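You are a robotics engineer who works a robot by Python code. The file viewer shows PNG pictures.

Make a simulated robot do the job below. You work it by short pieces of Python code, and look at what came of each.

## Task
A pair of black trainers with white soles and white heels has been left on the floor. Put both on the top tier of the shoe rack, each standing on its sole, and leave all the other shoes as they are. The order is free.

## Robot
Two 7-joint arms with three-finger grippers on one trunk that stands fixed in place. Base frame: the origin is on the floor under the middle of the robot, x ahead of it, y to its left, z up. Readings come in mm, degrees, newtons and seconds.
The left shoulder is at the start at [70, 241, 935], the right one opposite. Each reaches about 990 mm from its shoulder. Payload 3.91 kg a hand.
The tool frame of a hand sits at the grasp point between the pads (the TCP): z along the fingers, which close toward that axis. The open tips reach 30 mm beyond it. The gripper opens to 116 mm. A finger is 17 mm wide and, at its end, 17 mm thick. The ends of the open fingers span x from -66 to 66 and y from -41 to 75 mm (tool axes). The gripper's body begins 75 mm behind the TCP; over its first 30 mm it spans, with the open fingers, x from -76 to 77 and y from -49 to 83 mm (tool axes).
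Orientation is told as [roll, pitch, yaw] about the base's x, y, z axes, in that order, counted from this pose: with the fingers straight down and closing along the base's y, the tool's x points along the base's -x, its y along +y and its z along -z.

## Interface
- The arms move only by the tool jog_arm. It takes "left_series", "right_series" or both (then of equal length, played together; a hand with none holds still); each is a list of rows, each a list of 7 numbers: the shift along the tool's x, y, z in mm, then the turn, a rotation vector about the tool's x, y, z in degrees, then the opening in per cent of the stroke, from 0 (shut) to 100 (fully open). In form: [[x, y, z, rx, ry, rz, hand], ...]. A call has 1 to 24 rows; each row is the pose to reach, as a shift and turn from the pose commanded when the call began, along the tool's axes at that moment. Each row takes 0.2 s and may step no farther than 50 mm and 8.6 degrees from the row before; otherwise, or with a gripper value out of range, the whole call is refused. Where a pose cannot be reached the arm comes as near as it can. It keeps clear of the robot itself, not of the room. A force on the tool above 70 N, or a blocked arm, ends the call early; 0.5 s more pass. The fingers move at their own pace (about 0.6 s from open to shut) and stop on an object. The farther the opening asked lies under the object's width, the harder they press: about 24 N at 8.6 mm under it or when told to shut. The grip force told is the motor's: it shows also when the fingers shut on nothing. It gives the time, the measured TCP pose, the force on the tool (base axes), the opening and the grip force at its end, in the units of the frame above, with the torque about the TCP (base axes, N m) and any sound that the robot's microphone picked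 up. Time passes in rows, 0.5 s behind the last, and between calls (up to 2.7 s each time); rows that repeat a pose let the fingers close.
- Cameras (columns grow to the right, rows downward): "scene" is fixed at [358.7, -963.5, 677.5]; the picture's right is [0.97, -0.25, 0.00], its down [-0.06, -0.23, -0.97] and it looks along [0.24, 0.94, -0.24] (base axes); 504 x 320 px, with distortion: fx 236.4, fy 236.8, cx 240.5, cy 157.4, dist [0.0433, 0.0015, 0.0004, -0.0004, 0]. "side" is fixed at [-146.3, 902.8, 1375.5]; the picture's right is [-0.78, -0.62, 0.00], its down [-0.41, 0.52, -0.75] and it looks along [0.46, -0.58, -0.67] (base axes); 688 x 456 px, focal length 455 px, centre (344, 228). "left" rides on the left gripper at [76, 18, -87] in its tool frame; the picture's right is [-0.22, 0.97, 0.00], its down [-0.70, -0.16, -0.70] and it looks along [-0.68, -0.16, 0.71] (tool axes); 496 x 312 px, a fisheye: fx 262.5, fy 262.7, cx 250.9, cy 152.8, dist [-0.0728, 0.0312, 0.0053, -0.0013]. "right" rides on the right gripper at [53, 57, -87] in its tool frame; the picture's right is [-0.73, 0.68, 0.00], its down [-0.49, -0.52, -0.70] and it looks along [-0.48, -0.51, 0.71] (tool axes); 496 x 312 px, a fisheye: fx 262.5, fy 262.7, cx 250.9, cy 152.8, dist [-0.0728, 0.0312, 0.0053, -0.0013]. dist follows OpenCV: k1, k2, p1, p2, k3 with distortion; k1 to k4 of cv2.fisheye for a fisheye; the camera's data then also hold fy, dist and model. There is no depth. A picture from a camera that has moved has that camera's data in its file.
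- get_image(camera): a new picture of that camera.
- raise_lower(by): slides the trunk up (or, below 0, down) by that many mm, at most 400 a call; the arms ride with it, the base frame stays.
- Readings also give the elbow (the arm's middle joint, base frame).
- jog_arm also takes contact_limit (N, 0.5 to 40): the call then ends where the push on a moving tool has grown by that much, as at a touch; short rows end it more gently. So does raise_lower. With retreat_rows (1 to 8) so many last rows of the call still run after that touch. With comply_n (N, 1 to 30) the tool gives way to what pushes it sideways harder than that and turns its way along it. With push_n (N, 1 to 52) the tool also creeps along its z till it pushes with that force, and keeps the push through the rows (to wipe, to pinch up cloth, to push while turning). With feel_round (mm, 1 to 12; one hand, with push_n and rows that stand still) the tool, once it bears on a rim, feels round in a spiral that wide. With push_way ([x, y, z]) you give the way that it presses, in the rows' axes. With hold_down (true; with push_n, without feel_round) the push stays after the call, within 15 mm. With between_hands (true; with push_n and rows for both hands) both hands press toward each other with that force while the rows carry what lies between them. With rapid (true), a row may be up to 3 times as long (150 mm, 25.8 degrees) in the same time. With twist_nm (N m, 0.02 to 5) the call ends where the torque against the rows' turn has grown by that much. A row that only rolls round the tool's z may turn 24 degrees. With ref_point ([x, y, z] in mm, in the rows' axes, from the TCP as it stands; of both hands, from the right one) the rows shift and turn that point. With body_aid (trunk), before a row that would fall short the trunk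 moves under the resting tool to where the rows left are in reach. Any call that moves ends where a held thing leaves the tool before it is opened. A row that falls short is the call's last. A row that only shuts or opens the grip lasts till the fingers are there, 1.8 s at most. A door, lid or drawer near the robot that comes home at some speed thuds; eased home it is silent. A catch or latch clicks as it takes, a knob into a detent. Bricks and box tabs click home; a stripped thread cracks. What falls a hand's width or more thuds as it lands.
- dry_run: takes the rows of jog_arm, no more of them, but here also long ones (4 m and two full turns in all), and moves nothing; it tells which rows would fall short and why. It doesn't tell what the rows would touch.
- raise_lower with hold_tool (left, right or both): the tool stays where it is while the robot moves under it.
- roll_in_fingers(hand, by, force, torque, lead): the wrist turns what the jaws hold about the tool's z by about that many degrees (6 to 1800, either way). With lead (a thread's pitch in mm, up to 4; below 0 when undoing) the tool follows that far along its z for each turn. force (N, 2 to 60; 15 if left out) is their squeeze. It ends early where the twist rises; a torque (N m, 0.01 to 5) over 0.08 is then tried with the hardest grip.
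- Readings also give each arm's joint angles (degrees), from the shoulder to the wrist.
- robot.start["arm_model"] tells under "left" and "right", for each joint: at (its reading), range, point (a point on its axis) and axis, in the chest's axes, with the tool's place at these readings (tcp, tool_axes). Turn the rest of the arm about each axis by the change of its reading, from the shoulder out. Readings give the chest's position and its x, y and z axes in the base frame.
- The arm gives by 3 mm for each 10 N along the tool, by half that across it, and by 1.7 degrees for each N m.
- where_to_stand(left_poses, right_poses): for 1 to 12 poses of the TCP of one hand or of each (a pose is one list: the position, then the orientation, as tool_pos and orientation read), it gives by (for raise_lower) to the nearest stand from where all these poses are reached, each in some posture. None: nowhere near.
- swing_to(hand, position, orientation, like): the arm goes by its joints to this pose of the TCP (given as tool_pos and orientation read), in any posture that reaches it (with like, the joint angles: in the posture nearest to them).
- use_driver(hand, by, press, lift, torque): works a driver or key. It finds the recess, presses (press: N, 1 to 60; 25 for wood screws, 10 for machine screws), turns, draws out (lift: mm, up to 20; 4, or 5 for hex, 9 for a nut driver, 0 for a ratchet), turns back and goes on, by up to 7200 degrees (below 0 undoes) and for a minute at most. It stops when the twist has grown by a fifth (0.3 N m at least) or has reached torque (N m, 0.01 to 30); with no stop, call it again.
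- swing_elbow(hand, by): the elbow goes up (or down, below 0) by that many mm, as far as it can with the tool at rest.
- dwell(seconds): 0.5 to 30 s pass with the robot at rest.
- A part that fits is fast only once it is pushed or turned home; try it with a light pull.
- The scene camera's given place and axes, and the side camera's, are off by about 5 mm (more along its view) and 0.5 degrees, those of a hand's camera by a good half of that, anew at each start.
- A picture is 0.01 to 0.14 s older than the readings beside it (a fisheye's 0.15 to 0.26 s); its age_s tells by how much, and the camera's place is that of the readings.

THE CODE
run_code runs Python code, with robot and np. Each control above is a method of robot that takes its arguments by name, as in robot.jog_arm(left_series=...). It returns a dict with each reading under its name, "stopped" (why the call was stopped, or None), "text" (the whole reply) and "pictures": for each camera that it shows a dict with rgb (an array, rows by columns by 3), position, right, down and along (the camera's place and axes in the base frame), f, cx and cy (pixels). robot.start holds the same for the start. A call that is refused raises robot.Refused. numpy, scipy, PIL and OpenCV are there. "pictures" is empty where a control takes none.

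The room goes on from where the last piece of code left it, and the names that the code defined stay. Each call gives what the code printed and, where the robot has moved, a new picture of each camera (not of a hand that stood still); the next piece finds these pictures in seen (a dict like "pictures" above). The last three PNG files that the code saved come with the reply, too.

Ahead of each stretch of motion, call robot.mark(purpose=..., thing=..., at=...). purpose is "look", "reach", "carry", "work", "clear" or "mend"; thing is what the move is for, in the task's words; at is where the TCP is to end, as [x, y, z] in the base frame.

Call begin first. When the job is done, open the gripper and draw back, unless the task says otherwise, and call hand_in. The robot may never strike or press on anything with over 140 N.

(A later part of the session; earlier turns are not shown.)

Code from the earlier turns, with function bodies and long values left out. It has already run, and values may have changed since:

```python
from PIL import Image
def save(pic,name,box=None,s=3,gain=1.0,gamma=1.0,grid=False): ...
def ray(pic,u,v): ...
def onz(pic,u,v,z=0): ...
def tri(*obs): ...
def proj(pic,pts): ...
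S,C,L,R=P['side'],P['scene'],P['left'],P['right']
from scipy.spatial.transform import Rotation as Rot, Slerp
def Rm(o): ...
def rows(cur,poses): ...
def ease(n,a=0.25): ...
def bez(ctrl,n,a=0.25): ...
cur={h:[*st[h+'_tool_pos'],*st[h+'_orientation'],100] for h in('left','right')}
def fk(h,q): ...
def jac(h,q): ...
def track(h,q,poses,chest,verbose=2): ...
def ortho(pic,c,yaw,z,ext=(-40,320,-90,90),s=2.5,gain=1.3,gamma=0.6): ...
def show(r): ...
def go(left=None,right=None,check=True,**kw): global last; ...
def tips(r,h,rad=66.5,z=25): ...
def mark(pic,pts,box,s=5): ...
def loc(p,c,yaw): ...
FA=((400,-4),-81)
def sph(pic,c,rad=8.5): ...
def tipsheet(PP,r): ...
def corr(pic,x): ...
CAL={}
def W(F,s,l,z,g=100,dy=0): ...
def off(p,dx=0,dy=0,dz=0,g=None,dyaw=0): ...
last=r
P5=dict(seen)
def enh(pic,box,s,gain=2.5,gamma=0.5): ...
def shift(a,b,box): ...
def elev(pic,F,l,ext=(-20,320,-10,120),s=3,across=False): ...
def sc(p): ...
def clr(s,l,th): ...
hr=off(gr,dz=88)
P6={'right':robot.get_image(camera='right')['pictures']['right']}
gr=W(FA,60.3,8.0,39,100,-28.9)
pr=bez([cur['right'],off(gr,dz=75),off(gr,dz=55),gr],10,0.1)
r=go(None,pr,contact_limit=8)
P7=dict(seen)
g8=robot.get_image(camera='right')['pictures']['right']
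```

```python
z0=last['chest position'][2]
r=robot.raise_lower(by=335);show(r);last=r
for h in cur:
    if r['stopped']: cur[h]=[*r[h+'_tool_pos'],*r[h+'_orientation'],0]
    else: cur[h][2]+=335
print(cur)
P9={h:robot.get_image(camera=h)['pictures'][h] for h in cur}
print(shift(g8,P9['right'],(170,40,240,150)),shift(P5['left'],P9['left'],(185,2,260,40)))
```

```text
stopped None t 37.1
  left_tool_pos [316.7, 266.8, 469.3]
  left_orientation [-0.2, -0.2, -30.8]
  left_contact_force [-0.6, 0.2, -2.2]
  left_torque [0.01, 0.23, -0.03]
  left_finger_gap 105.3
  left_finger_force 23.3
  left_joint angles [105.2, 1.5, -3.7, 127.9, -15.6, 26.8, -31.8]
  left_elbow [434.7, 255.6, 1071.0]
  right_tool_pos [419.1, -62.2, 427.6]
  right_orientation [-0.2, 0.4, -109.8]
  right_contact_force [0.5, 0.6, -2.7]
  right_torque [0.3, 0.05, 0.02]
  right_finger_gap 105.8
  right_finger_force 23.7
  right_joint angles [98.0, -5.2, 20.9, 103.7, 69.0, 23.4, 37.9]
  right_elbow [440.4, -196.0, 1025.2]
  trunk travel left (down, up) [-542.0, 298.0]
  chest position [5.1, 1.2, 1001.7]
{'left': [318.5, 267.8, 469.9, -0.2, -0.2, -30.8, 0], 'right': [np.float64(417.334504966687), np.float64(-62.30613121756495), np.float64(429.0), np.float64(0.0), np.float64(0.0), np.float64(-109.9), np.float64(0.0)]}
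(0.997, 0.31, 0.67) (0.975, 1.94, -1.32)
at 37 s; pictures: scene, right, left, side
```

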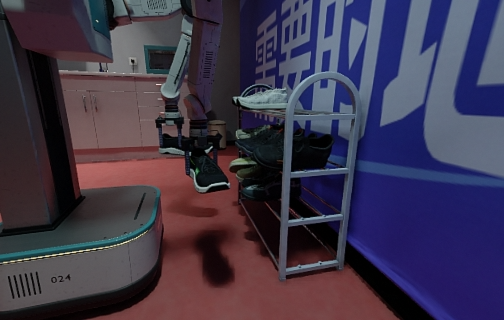

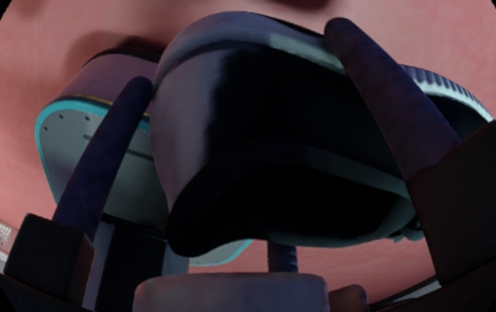

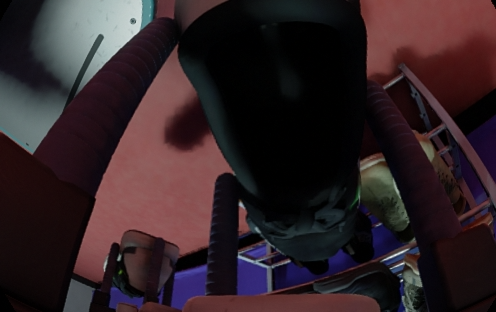

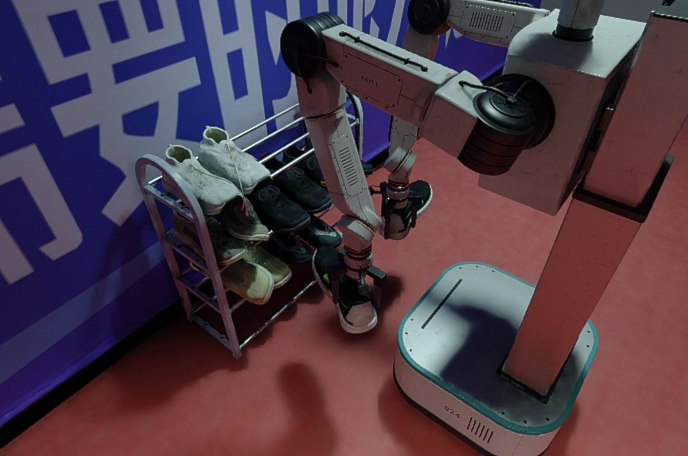

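```python
BOX={'low shoes':((590,960),(-230,445),(200,510)),'low shoes2':((660,960),(-230,445),(200,570)),'tier':((692,962),(-250,460),(0,622)),'archR':((688,965),(-252,-220),(0,765)),'white toe':((630,740),(180,445),(600,700)),'white':((740,950),(160,445),(600,725)),'wall':((992,1100),(-2000,2000),(0,2000))}
def body(h,p):
    if h=='left': s0,l0,zz,dy=-92,16,68.4,0
    else: s0,l0,zz,dy=-53,0,40,30
    pts=[(s0+s,l0+sg*w,z-zz) for s,w in[(0,15),(20,38),(50,47),(100,45),(150,52),(200,55),(250,48),(280,36),(295,18)] for sg in(-1,1) for z in(0,60)]
    a=Rot.from_euler('z',p[5]+dy,degrees=True).apply(pts)+p[:3]
    gp=[(r_*np.sin(t),r_*np.cos(t),z) for t in np.radians([0,120,240]) for r_,z in[(75,30),(90,-90)]]+[(110,25,-90) if h=='left' else (78,82,-90)]
    return np.vstack([a,np.array(gp)@Rm(p[3:6]).T+p[:3]])
def clearance(h,path):
    out={}
    for n,b in BOX.items():
        b=np.array(b);out[n]=min((round(float(np.linalg.norm(np.maximum(0,np.maximum(b[:,0]-body(h,p),body(h,p)-b[:,1])),axis=1).min())),i) for i,p in enumerate(path))
    return out
from scipy.spatial.distance import cdist
pl=bez([cur['left'],[350,255,680,-.2,-.3,-31,0],[375,215,830,-.2,-.3,-30,0],[450,90,760,-.2,-.3,-10,0],[620,40,750,-.2,-.3,0,0],[756,44,770,-.2,-.3,-.3,0],[756,44,712,-.2,-.3,-.3,0]],24,0.25)
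pr=bez([cur['right'],[415,-100,560,0,-.2,-110,0],[410,-140,680,0,-.3,-105,0],[410,-140,710,0,-.4,-70,0],[415,-135,715,0,-.5,-30,0]],24,0.25)
print(clearance('left',pl));print(clearance('right',pr))
print([int(cdist(body('left',a),body('right',b)).min()) for a,b in zip(pl,pr)])
print('step',np.linalg.norm(np.diff(pl[:,:3],axis=0),axis=1).max(),'acc',np.linalg.norm(np.diff(pl[:,:3],2,axis=0),axis=1).max()/.04,np.abs(np.diff(pr[:,5])).max())
ch=np.array(last['chest position'])
track('left',last['left_joint angles'],pl,ch,3);track('right',last['right_joint angles'],pr,ch,3)
print(robot.dry_run(left_series=rows(cur['left'],pl),right_series=rows(cur['right'],pr))['text'])
a=enh(P5['left'],(150,0,400,280),3);b=enh(P9['left'],(150,0,400,280),3)
Image.fromarray(np.dstack([a[...,0],b[...,0],b[...,0]])).save('a.png')
```

```text
{'low shoes': (60, 5), 'low shoes2': (74, 23), 'tier': (22, 23), 'archR': (222, 23), 'white toe': (21, 13), 'white': (33, 16), 'wall': (33, 22)}
{'low shoes': (70, 0), 'low shoes2': (98, 16), 'tier': (63, 19), 'archR': (45, 19), 'white toe': (238, 2), 'white': (277, 23), 'wall': (335, 20)}
[149, 149, 149, 149, 151, 154, 158, 163, 165, 159, 151, 140, 133, 129, 114, 109, 119, 142, 151, 141, 133, 126, 119, 116]
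step 39.7753698733953 acc 245.65873264713724 7.978698152718856
left [323.  265.7 499.5  -0.2  -0.2 -30.8] [110.1   1.4  -3.6 130.9 -15.   24.1 -31.1] elb [ 429.7  252.5 1100.5]
left [338.1 254.7 587.2  -0.2  -0.2 -30.4] [127.    0.7  -2.3 139.  -11.9  13.9 -27.7] elb [ 385.9  247.6 1200.3]
left [372.4 219.1 694.5  -0.2  -0.3 -27.1] [148.6  -1.3   3.7 141.5  -1.7  -8.2 -17.5] elb [ 290.9  230.7 1302.1]
left [444.8 153.9 754.3  -0.2  -0.3 -18.6] [154.6  -7.1  11.3 129.6  11.4 -28.   -2.2] elb [ 256.1  189.7 1320.7]
left [543.9  94.8 762.7  -0.2  -0.3  -9.4] [146.7 -13.9  11.6 109.2  19.6 -41.3  11.3] elb [ 293.4  146.2 1284.7]
left [654.9  56.8 754.6  -0.2  -0.3  -2.9] [132.7 -17.7   6.9  83.4  24.1 -55.3  23.3] elb [ 350.8  125.  1217.9]
left [740.5  44.3 735.6  -0.2  -0.3  -0.4] [117.1 -17.5   2.5  57.6  25.6 -68.5  31.6] elb [ 399.6  129.  1135.5]
left [756.   44.  712.   -0.2  -0.3  -0.3] [111.6 -17.2   1.4  50.9  25.3 -70.2  32.6] elb [ 411.5  131.3 1103.5]
right [ 417.   -67.5  446.8    0.    -0.  -109.9] [100.4  -4.8  21.  106.2  70.4  23.6  37.1] elb [ 438.7 -198.  1040. ]
right [ 415.8  -83.2  500.     0.    -0.1 -109.1] [108.8  -2.5  21.4 113.9  74.   23.   33.7] elb [ 430.4 -212.4 1093.9]
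right [ 413.9 -103.9  569.8    0.    -0.2 -105.3] [120.1   1.   21.7 122.4  84.3  22.4  20.2] elb [ 406.3 -234.9 1163.2]
right [ 412.2 -122.4  634.6    0.    -0.3  -95.5] [129.6   8.1  23.4 128.7  94.3  27.3  -4. ] elb [ 373.4 -280.  1215.1]
right [ 411.6 -133.9  682.8    0.    -0.4  -77.5] [135.9  15.2  25.5 132.   98.8  34.7 -32. ] elb [ 342.6 -324.1 1242. ]
right [ 412.6 -136.9  707.     0.    -0.4  -54.4] [138.4  19.3  27.3 133.1  99.5  39.8 -59.3] elb [ 327.1 -348.8 1249. ]
right [ 414.3 -135.7  714.     0.    -0.5  -36.1] [138.6  20.9  28.5 133.   98.8  42.1 -78.4] elb [ 324.3 -358.2 1247.6]
right [ 415.  -135.   715.     0.    -0.5  -30. ] [138.4  21.3  28.8 133.   98.5  42.6 -84.6] elb [ 324.3 -360.3 1246.5]
every row is in reach
at 37 s; pictures: scene, side, a.png
```

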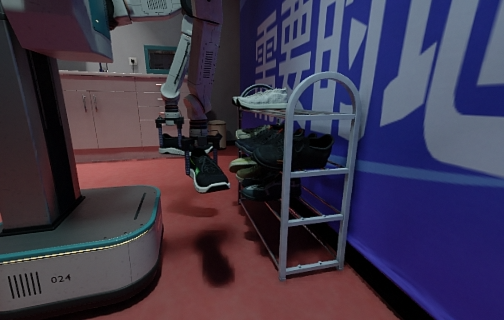

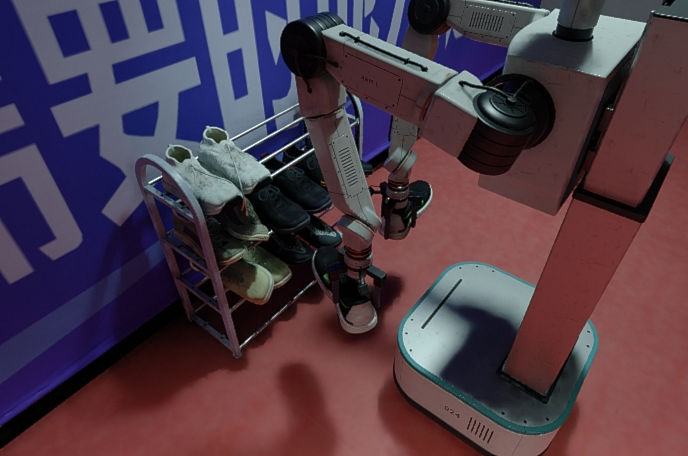

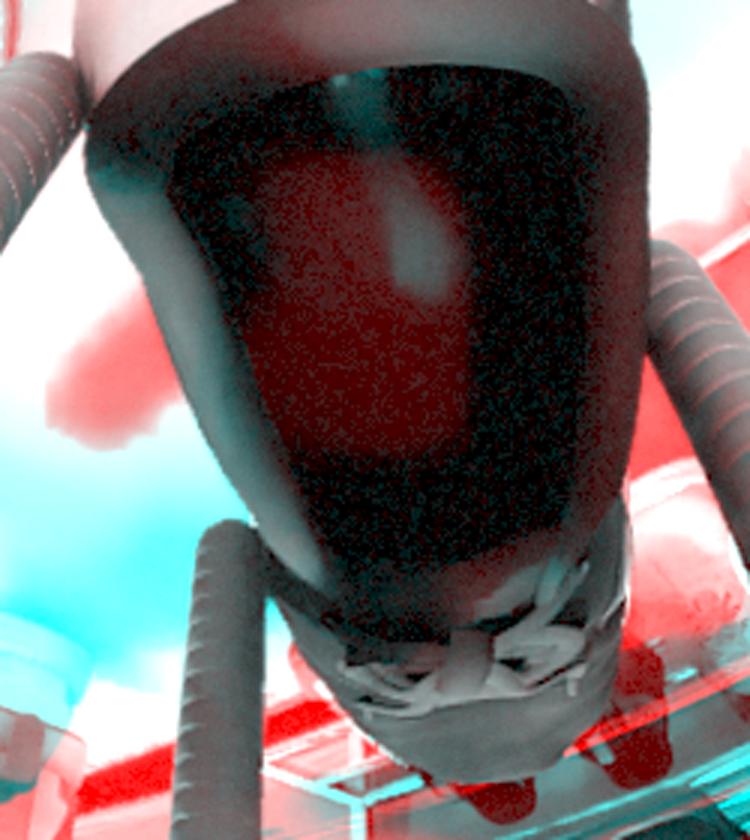

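```python
pl=bez([cur['left'],[352,245,680,-.2,-.3,-31,0],[372,175,830,-.2,-.3,-31,0],[440,60,760,-.2,-.3,-13,0],[620,28,750,-.2,-.3,0,0],[756,42,770,-.2,-.3,-.3,0],[756,42,712,-.2,-.3,-.3,0]],24,0.25)
pr=bez([cur['right'],[415,-110,560,0,-.2,-110,0],[405,-165,680,0,-.3,-107,0],[405,-165,710,0,-.4,-72,0],[415,-135,715,0,-.5,-30,0]],24,0.22)
cl,cr=clearance('left',pl),clearance('right',pr);dd=min(cdist(body('left',a),body('right',b)).min() for a,b in zip(pl,pr))
print(cl,cr,dd,np.abs(np.diff(pr[:,5])).max())
assert cl['white toe'][0]>35 and dd>80 and min(v[0] for v in cr.values())>35
robot.mark(purpose='carry',thing='both black trainers, the left hand\'s first',at=[756,42,686])
go(pl,pr)
s_=robot.get_image(camera='scene')['pictures']['scene'];save(s_,'a.png',(220,40,380,170),5,1.3,0.7,10)
```

```text
{'low shoes': (60, 5), 'low shoes2': (74, 23), 'tier': (22, 23), 'archR': (220, 18), 'white toe': (45, 13), 'white': (43, 21), 'wall': (33, 22)} {'low shoes': (70, 0), 'low shoes2': (100, 17), 'tier': (63, 20), 'archR': (44, 18), 'white toe': (239, 0), 'white': (277, 23), 'wall': (335, 21)} 111.00224628901925 7.8127896401432935
stopped None t 43.1
  left_tool_pos [755.9, 42.6, 712.2]
  left_orientation [-0.2, -0.4, -0.5]
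  left_contact_force [0.2, 0.3, -2.8]
  left_torque [-0.05, 0.21, 0.03]
  left_finger_gap 105.3
  left_finger_force 22.8
  left_joint angles [112.5, -13.8, 8.5, 52.6, 15.8, -68.8, 36.0]
  left_elbow [412.1, 148.0, 1109.9]
  right_tool_pos [416.2, -135.7, 715.6]
  right_orientation [0.0, -0.3, -29.9]
  right_contact_force [-1.0, 0.7, -3.5]
  right_torque [0.02, 0.3, -0.01]
  right_finger_gap 105.8
  right_finger_force 23.9
  right_joint angles [138.9, 21.0, 28.6, 133.2, 98.7, 41.9, -84.4]
  right_elbow [321.6, -360.4, 1248.8]
  left joints allow a turn about the tool's z of [240.0, -100.0]
  right joints allow a turn about the tool's z of [300.0, -80.0]
  trunk travel left (down, up) [-542.0, 298.0]
  chest position [5.6, -0.5, 1003.1]
at 43 s; pictures: scene, right, left, side, a.png
```

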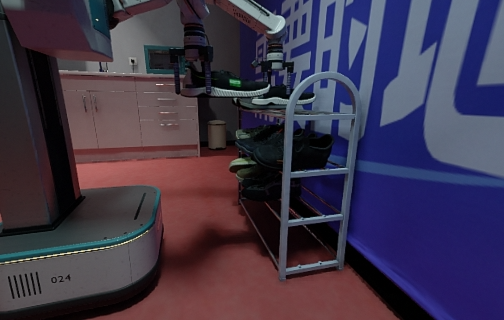

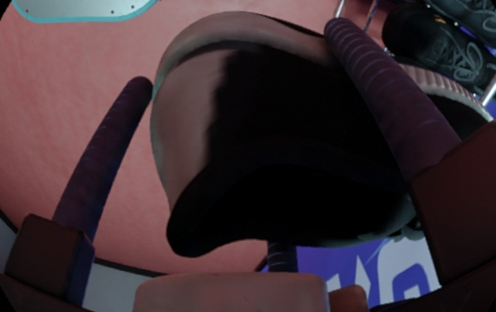

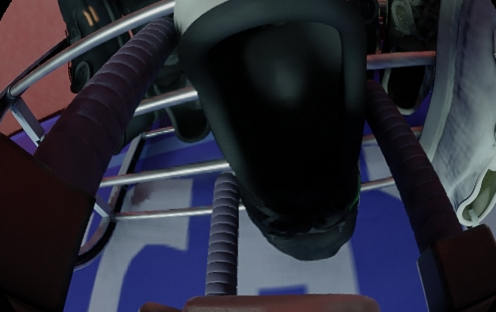

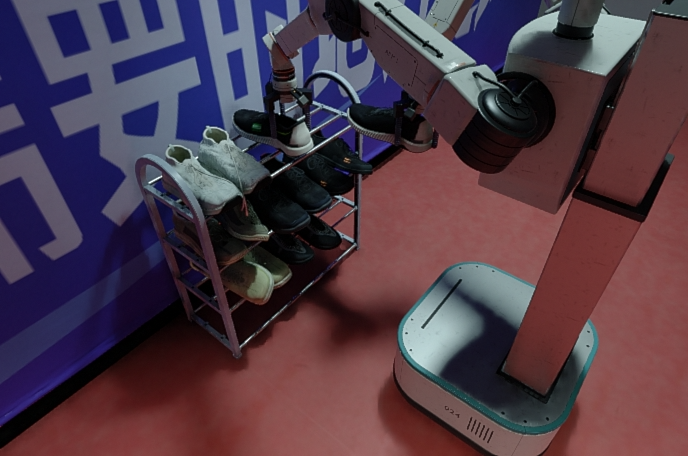

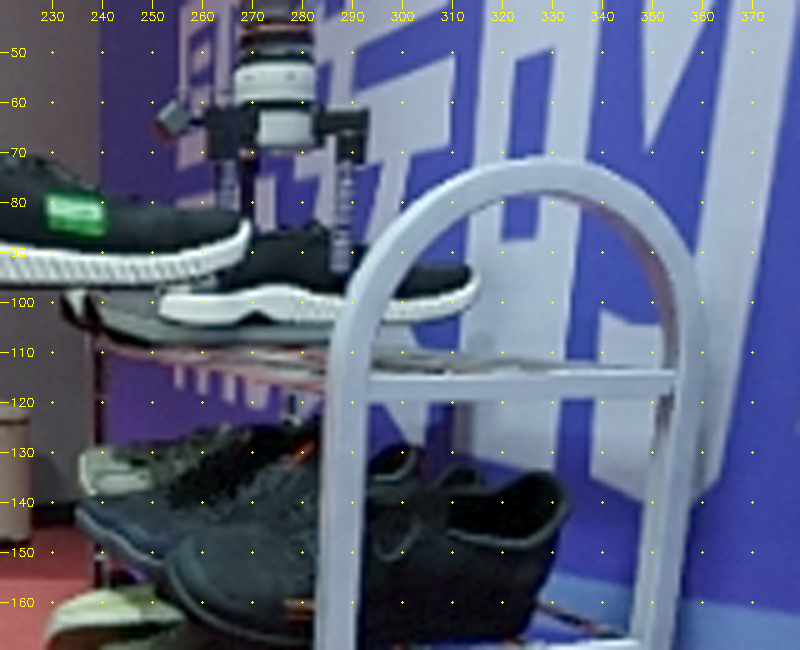

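```python
P10=dict(seen);Lq=corr(P10['left'],CAL['left'])
print([onz(Lq,u,v,612) for u,v in[(100,36),(165,100),(400,60),(170,172),(160,213),(380,183)]], onz(Lq,422,140,625),onz(Lq,438,30,625))
robot.mark(purpose='carry',thing='first black trainer',at=[756,42,686])
pl=[off(cur['left'],dz=-d) for d in(5,10,15,19,22,24,26,28,30,32,34,36,38,40)]
go(pl,None,contact_limit=3.5);
```

```text
[array([699.1, -73.2, 612. ]), array([777.8, -41.9, 612. ]), array([778.7, 167.5, 612. ]), array([867.2, -79. , 612. ]), array([ 945.8, -136.5,  612. ]), array([948.7, 165.3, 612. ])] [869.  202.3 625. ] [745.6 197.9 625. ]
stopped stopped in row 9 (left hand): the force on the tool changed by as much as was asked; the commanded pose now lies on the row's line, as far along as the tool got t 45.5
  left_tool_pos [755.9, 41.1, 688.5]
  left_orientation [-0.2, -0.3, -0.5]
  left_contact_force [0.5, 0.6, -1.4]
  left_torque [-0.04, 0.27, -0.04]
  left_finger_gap 105.3
  left_finger_force 23.2
  left_joint angles [109.9, -14.0, 8.0, 51.4, 15.2, -67.3, 35.5]
  left_elbow [419.4, 145.0, 1098.2]
  right_tool_pos [415.7, -135.9, 715.5]
  right_orientation [0.0, -0.3, -29.9]
  right_contact_force [-1.4, -0.8, -3.0]
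  right_torque [-0.02, 0.32, -0.03]
  right_finger_gap 105.8
  right_finger_force 24.4
  right_joint angles [139.0, 21.0, 28.5, 133.3, 98.6, 41.9, -84.3]
  right_elbow [321.6, -360.4, 1248.8]
  left joints allow a turn about the tool's z of [230.0, -110.0]
  trunk travel left (down, up) [-542.0, 298.0]
  chest position [5.5, -0.4, 1003.1]
  stopped in row 9 (left hand) the force on the tool changed by as much as was asked; the commanded pose now lies on the row's line, as far along as the tool got
at 45 s; pictures: scene, left, side
```

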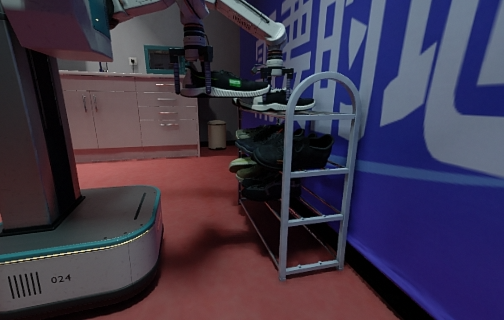

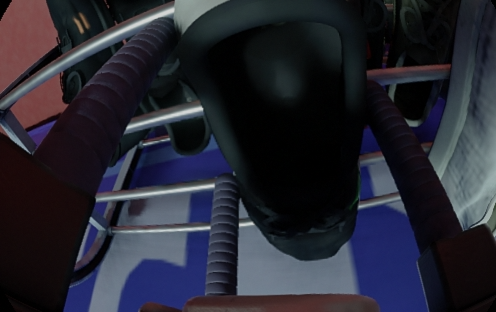

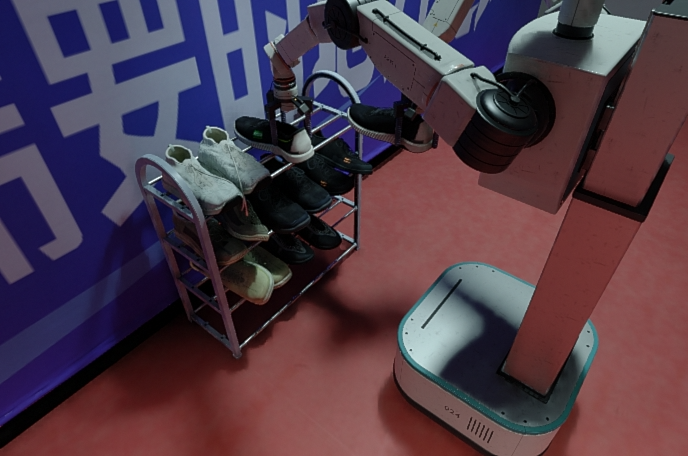

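```python
robot.mark(purpose='clear',thing='first black trainer',at=[520,260,840])
go([cur['left'][:6]+[100]],None,check=False)
s_=robot.get_image(camera='scene')['pictures']['scene'];save(s_,'a.png',(220,40,380,170),5,1.3,0.7,10)
```

```text
stopped None t 46.2
  left_tool_pos [755.8, 41.2, 688.3]
  left_orientation [-0.1, -0.2, -0.5]
  left_contact_force [0.6, -0.1, -0.1]
  left_mean force [0.09, 0.3, -0.13]
  left_torque [-0.01, 0.01, 0.0]
  left_finger_gap 115.9
  left_finger_force 0.0
  left_joint angles [109.8, -14.1, 7.9, 51.3, 15.2, -67.5, 35.6]
  left_elbow [419.4, 145.0, 1098.2]
  right_tool_pos [415.7, -135.9, 715.5]
  right_orientation [0.0, -0.3, -29.9]
  right_contact_force [0.1, 0.0, -3.3]
  right_mean force [-0.11, -0.16, -3.61]
  right_torque [0.0, 0.32, 0.01]
  right_finger_gap 105.8
  right_finger_force 23.9
  right_joint angles [138.9, 21.1, 28.5, 133.3, 98.7, 41.9, -84.4]
  right_elbow [321.6, -360.4, 1248.8]
  left joints allow a turn about the tool's z of [230.0, -110.0]
  trunk travel left (down, up) [-542.0, 298.0]
  chest position [5.3, -0.5, 1003.1]
at 46 s; pictures: scene, left, side, a.png
```

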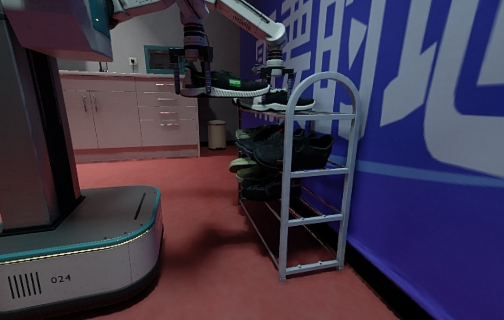

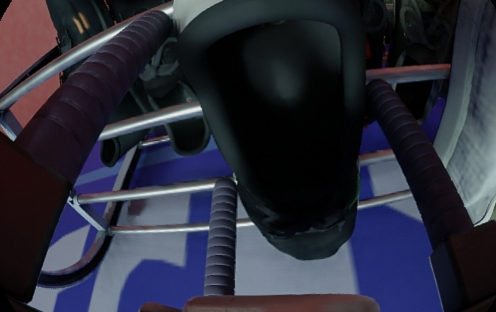

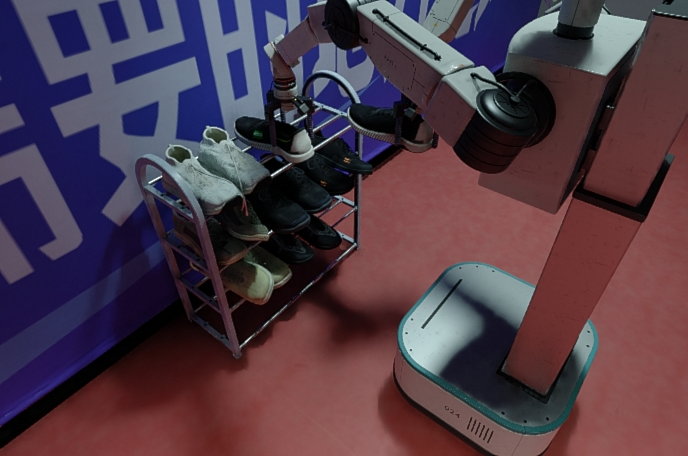

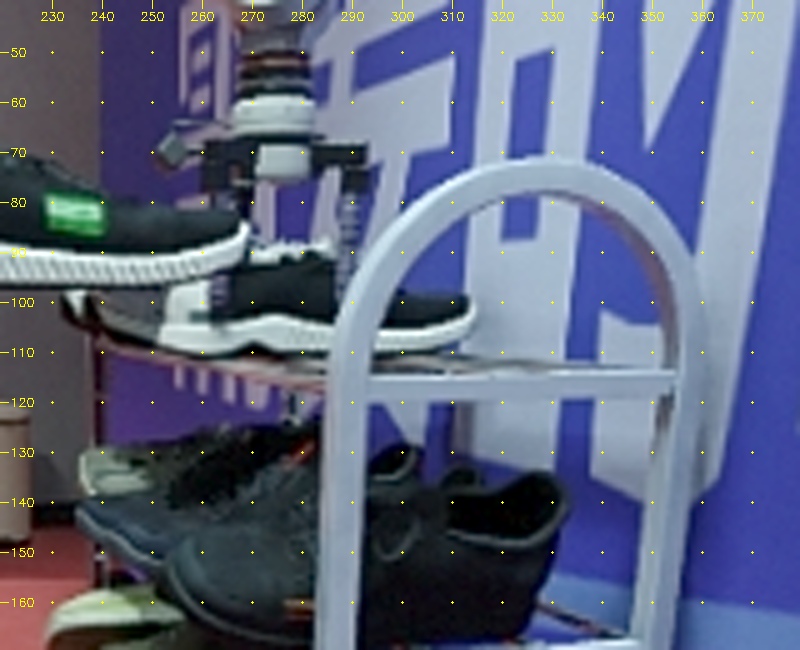

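```python
BOX['B']=((660,962),(2,114),(600,718))
c=cur['left']
pl=bez([c,off(c,dz=70),off(c,dz=110),off(c,dz=140),off(c,dz=150),[690,95,835,0,0,0,100],[540,260,830,0,0,0,100]],15,0.3)
pl=np.vstack([pl,np.repeat(pl[-1:],5,0)])
pr=bez([cur['right'],[520,-100,715,0,-.5,-30,0],[717,-90,725,0,-.5,-30,0],[717,-90,680,0,-.5,-30,0]],14,0.33)
pr=np.vstack([np.repeat([cur['right']],6,0),pr])
print(pl[:8,:3]);cr=clearance('right',pr);print(cr,[int(np.linalg.norm(a[:2]-b[:2])) for a,b in zip(pl,pr)])
assert all(np.hypot(p[0]-c[0],p[1]-c[1])<4 for p in pl if p[2]<760) and cr['B'][0]>15
robot.mark(purpose='carry',thing='second black trainer',at=[717,-90,660])
go(pl,pr)
s_=robot.get_image(camera='scene')['pictures']['scene'];save(s_,'a.png',(220,40,380,170),5,1.3,0.7,10)
```

```text
[[755.9  41.1 693.1]
 [755.9  41.1 706.7]
 [755.9  41.1 729.4]
 [755.7  41.2 761.1]
 [752.7  43.8 800.5]
 [731.5  63.3 826.4]
 [702.3  91.1 832.1]
 [673.3 119.7 833.3]]
{'low shoes': (130, 19), 'low shoes2': (70, 19), 'tier': (18, 19), 'archR': (53, 18), 'white toe': (174, 19), 'white': (155, 19), 'wall': (33, 18), 'B': (27, 18)} [383, 383, 383, 383, 382, 373, 362, 349, 338, 331, 331, 339, 350, 361, 369, 376, 383, 389, 392, 392]
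stopped None t 51.1
  left_tool_pos [538.1, 261.7, 828.4]
  left_orientation [0.0, -0.1, 0.0]
  left_contact_force [0.0, 0.1, -0.4]
  left_torque [0.04, -0.01, 0.03]
  left_finger_gap 115.9
  left_finger_force 0.1
  left_joint angles [155.6, 5.4, 0.3, 114.4, 4.9, -47.9, 16.4]
  left_elbow [251.8, 276.4, 1326.6]
  right_tool_pos [718.8, -90.7, 679.5]
  right_orientation [0.0, -0.3, -29.9]
  right_contact_force [0.1, -1.2, -3.0]
  right_torque [0.01, 0.3, 0.05]
  right_finger_gap 105.8
  right_finger_force 24.0
  right_joint angles [108.7, 8.7, 38.5, 67.5, 113.1, 67.1, -131.0]
  right_elbow [428.2, -277.9, 1097.5]
  left joints allow a turn about the tool's z of [250.0, -100.0]
  right joints allow a turn about the tool's z of [320.0, -40.0]
  trunk travel left (down, up) [-542.0, 298.0]
  chest position [4.2, 0.0, 1003.8]
at 51 s; pictures: scene, right, left, side, a.png
```

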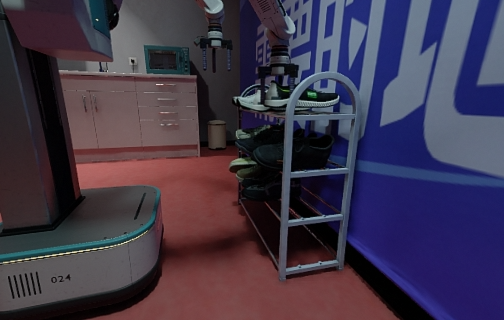

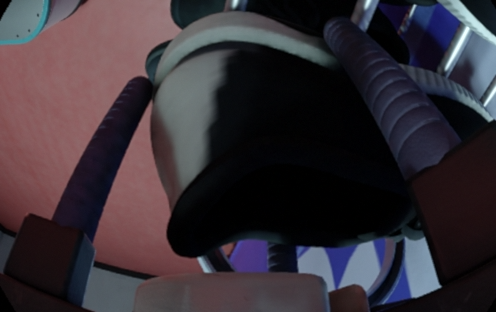

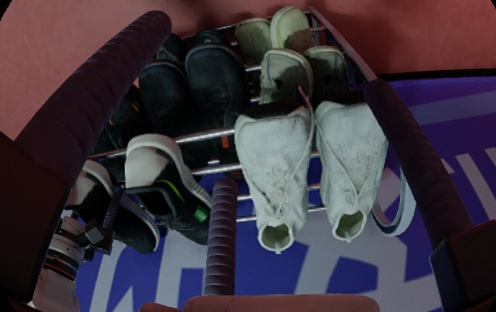

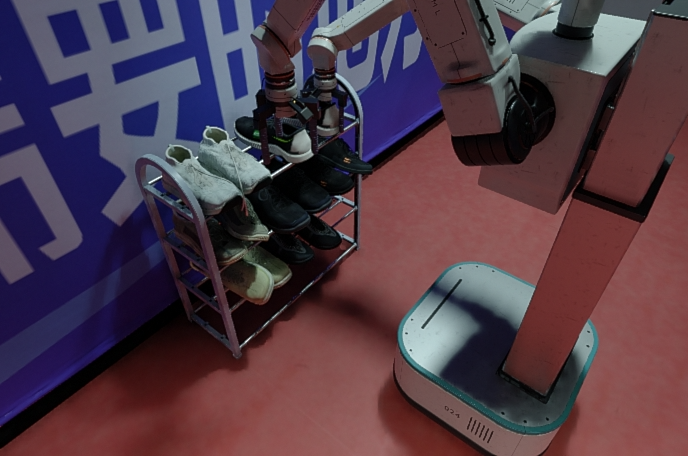

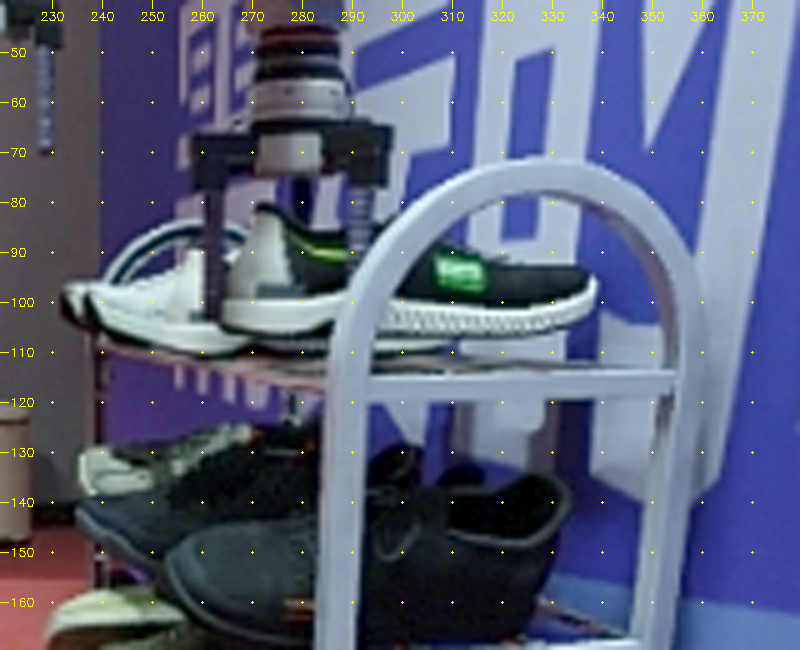

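```python
pr=[off(cur['right'],dz=-d) for d in(5,10,14,17,19,21,23,25,27,29,31)]
r=go(None,pr,contact_limit=3.5)
if r['stopped'] and 'force' in r['stopped'] and r['right_tool_pos'][2]<664:
    robot.mark(purpose='clear',thing='second black trainer',at=[560,-170,830])
    go(None,[cur['right'][:6]+[100]],check=False)
s_=robot.get_image(camera='scene')['pictures']['scene'];save(s_,'a.png',(220,40,380,170),5,1.3,0.7,10)
```

```text
stopped stopped in row 9 (right hand): the force on the tool changed by as much as was asked; the commanded pose now lies on the row's line, as far along as the tool got t 53.4
  left_tool_pos [538.0, 261.6, 828.5]
  left_orientation [0.0, -0.1, 0.0]
  left_contact_force [-0.3, 0.3, -0.1]
  left_torque [0.02, -0.01, 0.03]
  left_finger_gap 115.9
  left_finger_force 0.0
  left_joint angles [155.6, 5.4, 0.3, 114.4, 4.9, -47.9, 16.4]
  left_elbow [248.8, 273.8, 1331.1]
  right_tool_pos [718.2, -91.0, 658.4]
  right_orientation [0.1, -0.5, -30.0]
  right_contact_force [-0.3, -0.5, -1.4]
  right_torque [-0.12, 0.09, -0.01]
  right_finger_gap 105.8
  right_finger_force 24.1
  right_joint angles [106.6, 8.6, 38.5, 67.1, 112.3, 65.3, -129.8]
  right_elbow [433.3, -275.2, 1087.6]
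  right joints allow a turn about the tool's z of [320.0, -40.0]
  trunk travel left (down, up) [-542.0, 298.0]
  chest position [4.0, 0.1, 1003.8]
  stopped in row 9 (right hand) the force on the tool changed by as much as was asked; the commanded pose now lies on the row's line, as far along as the tool got
stopped None t 54.1
  left_tool_pos [537.9, 261.7, 828.5]
  left_orientation [0.0, -0.1, 0.0]
  left_contact_force [0.9, 0.1, 0.6]
  left_mean force [-0.08, -0.15, -0.24]
  left_torque [-0.03, -0.01, -0.02]
  left_finger_gap 115.9
  left_finger_force 0.0
  left_joint angles [155.6, 5.4, 0.3, 114.3, 4.9, -47.9, 16.4]
  left_elbow [248.8, 273.8, 1331.1]
  right_tool_pos [718.6, -91.1, 659.6]
  right_orientation [0.0, -0.5, -30.0]
  right_contact_force [0.0, -0.2, 0.7]
  right_mean force [-0.31, -0.03, -0.65]
  right_torque [0.03, -0.01, 0.0]
  right_finger_gap 115.8
  right_finger_force 0.0
  right_joint angles [106.5, 8.5, 38.5, 66.6, 112.3, 65.6, -130.1]
  right_elbow [432.7, -274.3, 1084.2]
  right joints allow a turn about the tool's z of [320.0, -40.0]
  trunk travel left (down, up) [-542.0, 298.0]
  chest position [3.9, 0.1, 1003.9]
at 54 s; pictures: scene, right, side, a.png
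```

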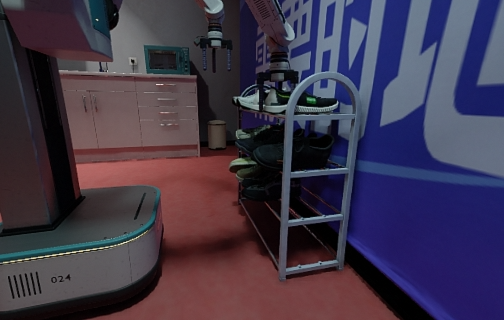

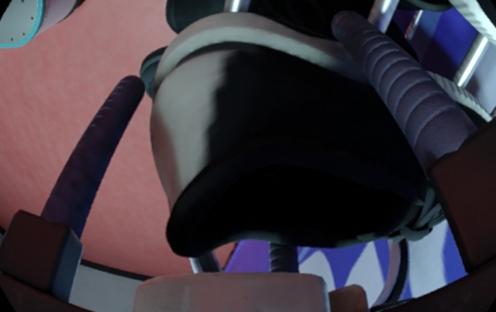

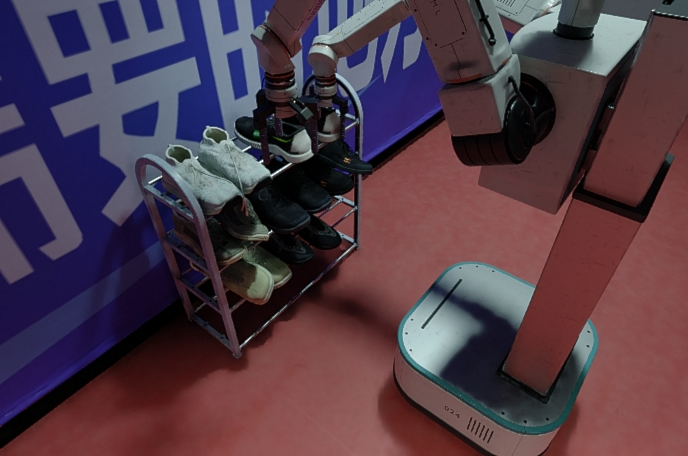

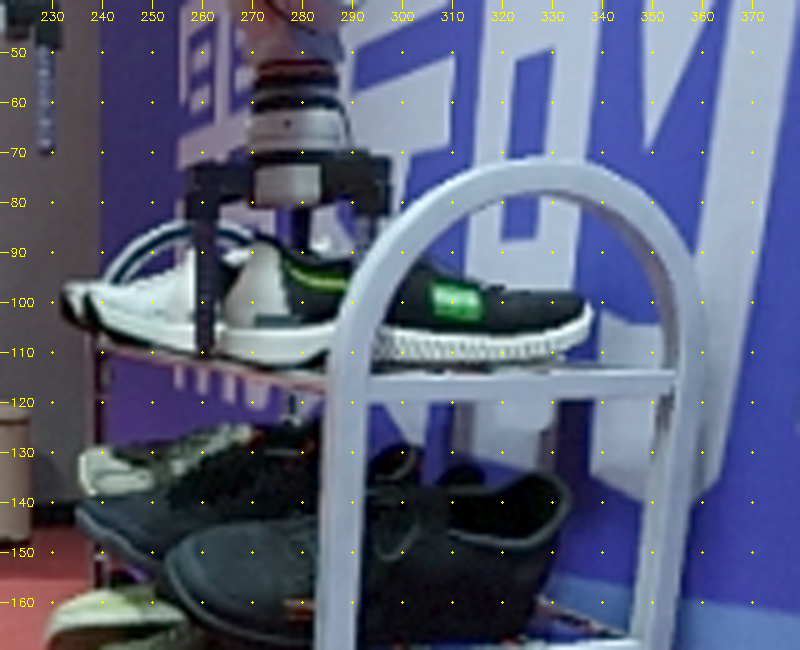

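```python
c=cur['right']
pr=bez([c,off(c,dz=70),off(c,dz=120),off(c,dx=-10,dz=165),[660,-100,825,0,0,-30,100],[560,-130,825,0,0,-30,100]],13,0.35)
assert all(abs(p[1]-c[1])<1.5 for p in pr if p[2]<755)
robot.mark(purpose='clear',thing='second black trainer',at=[560,-130,825])
go(None,pr)
F={k:robot.get_image(camera=k)['pictures'][k] for k in('scene','side')}
Image.fromarray(np.hstack([enh(p,(120,50,400,370),3,1.3,.7) for p in(S,F['side'])])).save('a.png')
Image.fromarray(np.hstack([enh(p,(220,60,380,290),4,1.3,.7) for p in(C,F['scene'])])).save('b.png')
```

```text
stopped None t 57.8
  left_tool_pos [537.9, 261.4, 828.6]
  left_orientation [0.0, -0.1, 0.0]
  left_contact_force [0.1, -0.3, -0.3]
  left_torque [-0.01, 0.0, -0.01]
  left_finger_gap 115.9
  left_finger_force 0.0
  left_joint angles [155.4, 5.4, 0.3, 114.2, 4.9, -47.9, 16.4]
  left_elbow [252.6, 274.7, 1328.3]
  right_tool_pos [559.0, -130.3, 825.0]
  right_orientation [0.0, 0.1, -29.9]
  right_contact_force [-0.4, -0.2, 0.4]
  right_torque [0.01, 0.04, 0.0]
  right_finger_gap 115.8
  right_finger_force 0.0
  right_joint angles [137.6, 25.1, 37.8, 107.8, 110.2, 67.9, -117.8]
  right_elbow [323.4, -381.5, 1243.0]
  right joints allow a turn about the tool's z of [320.0, -50.0]
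  trunk travel left (down, up) [-542.0, 298.0]
  chest position [4.0, -0.9, 1003.7]
at 58 s; pictures: scene, right, side, a.png, b.png
```

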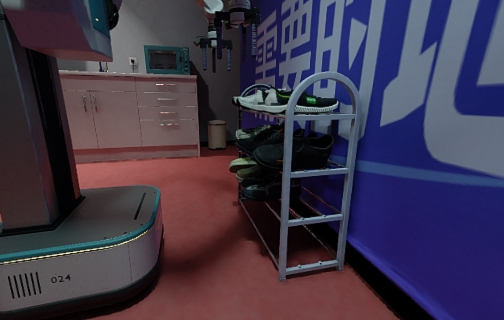

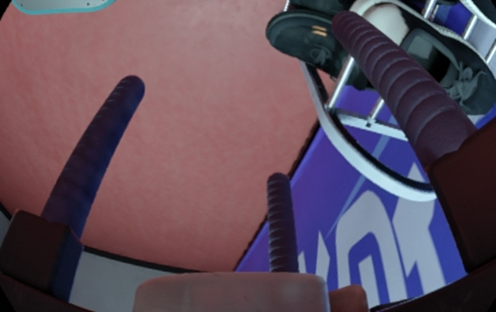

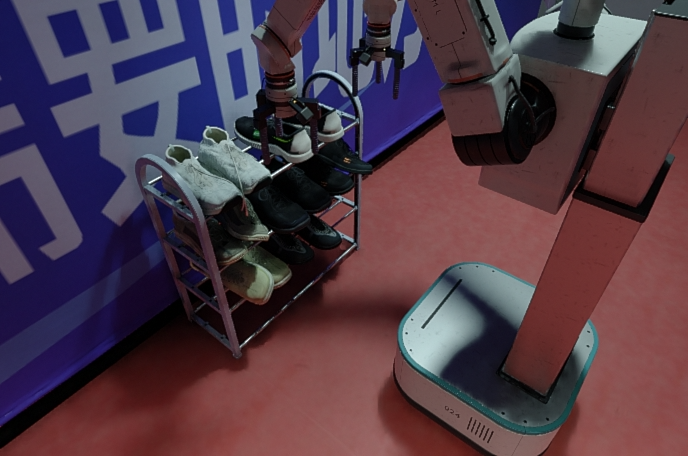

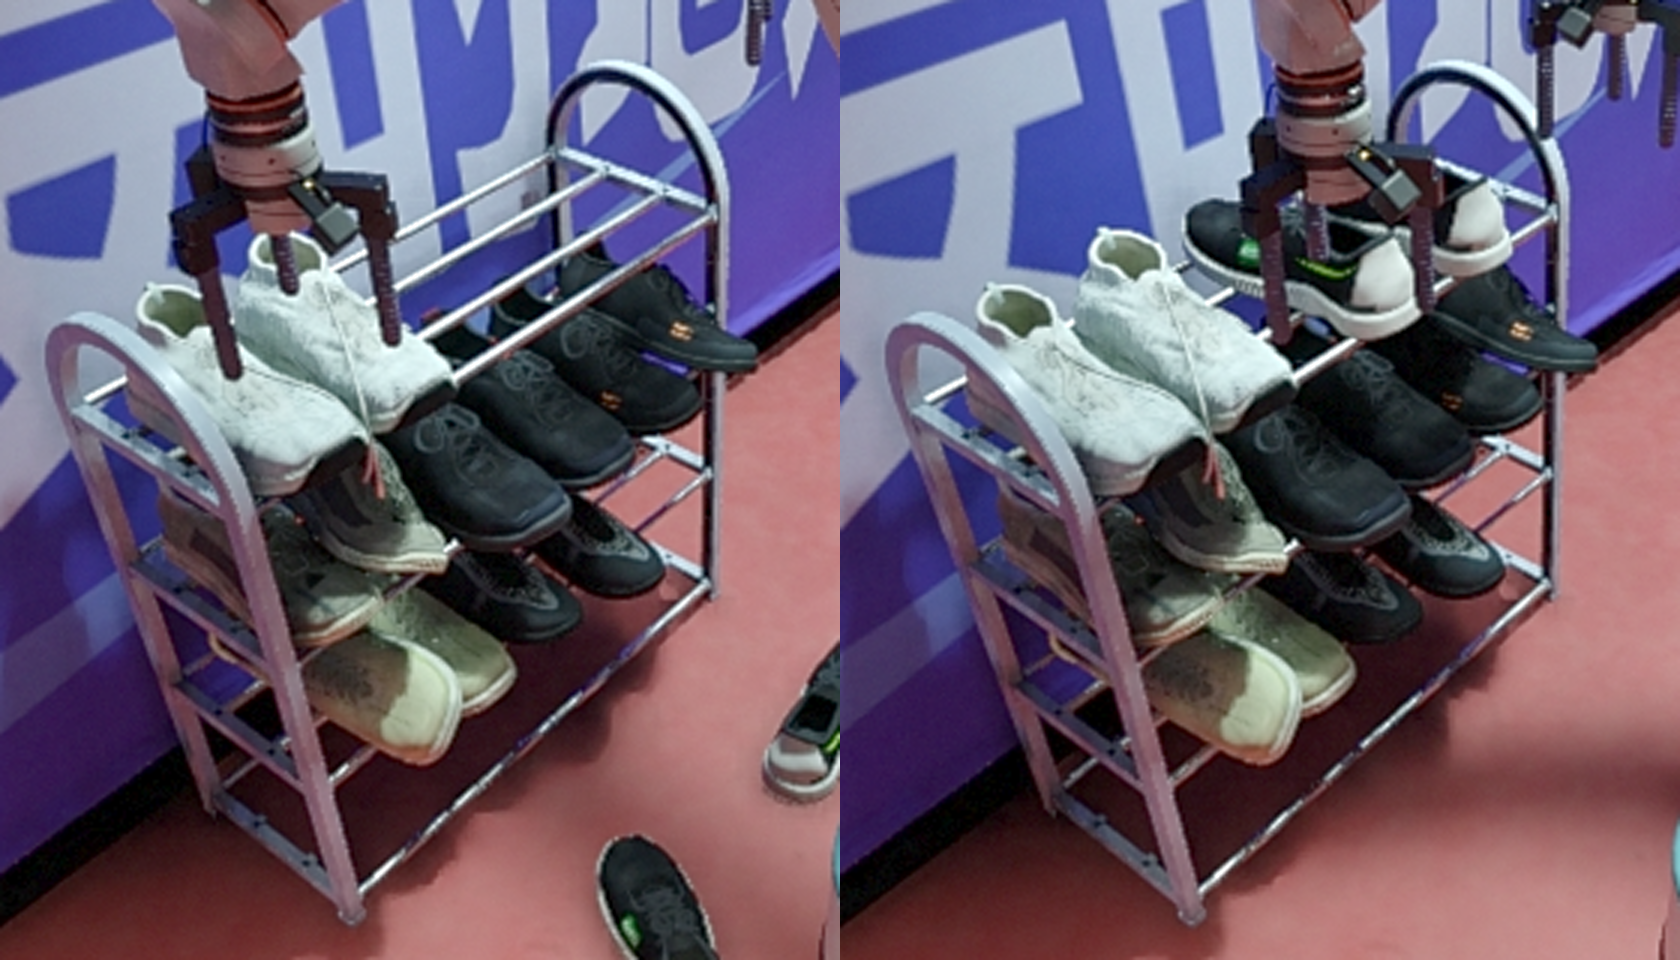

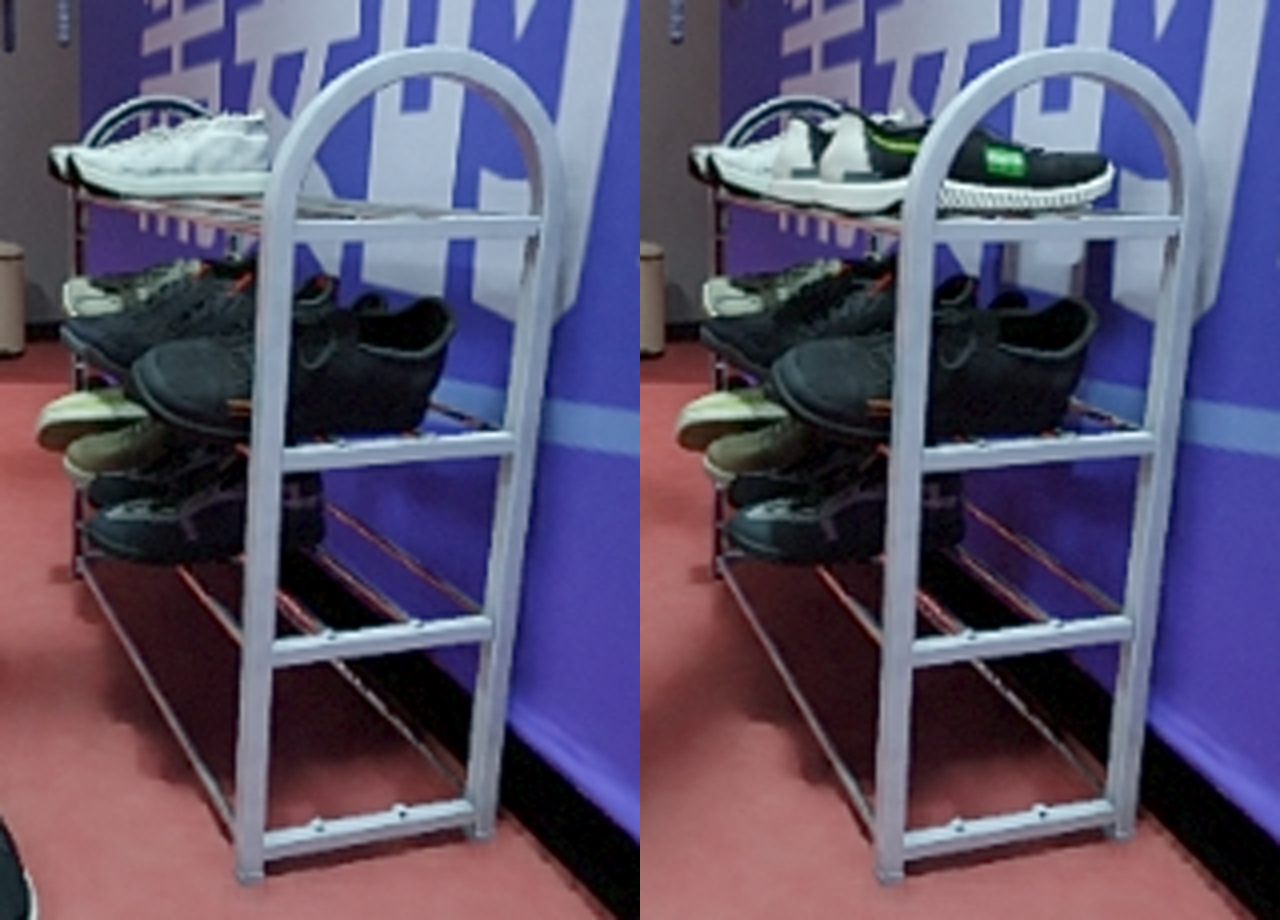

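Request:
hand_in()

```text
Handed in.
```

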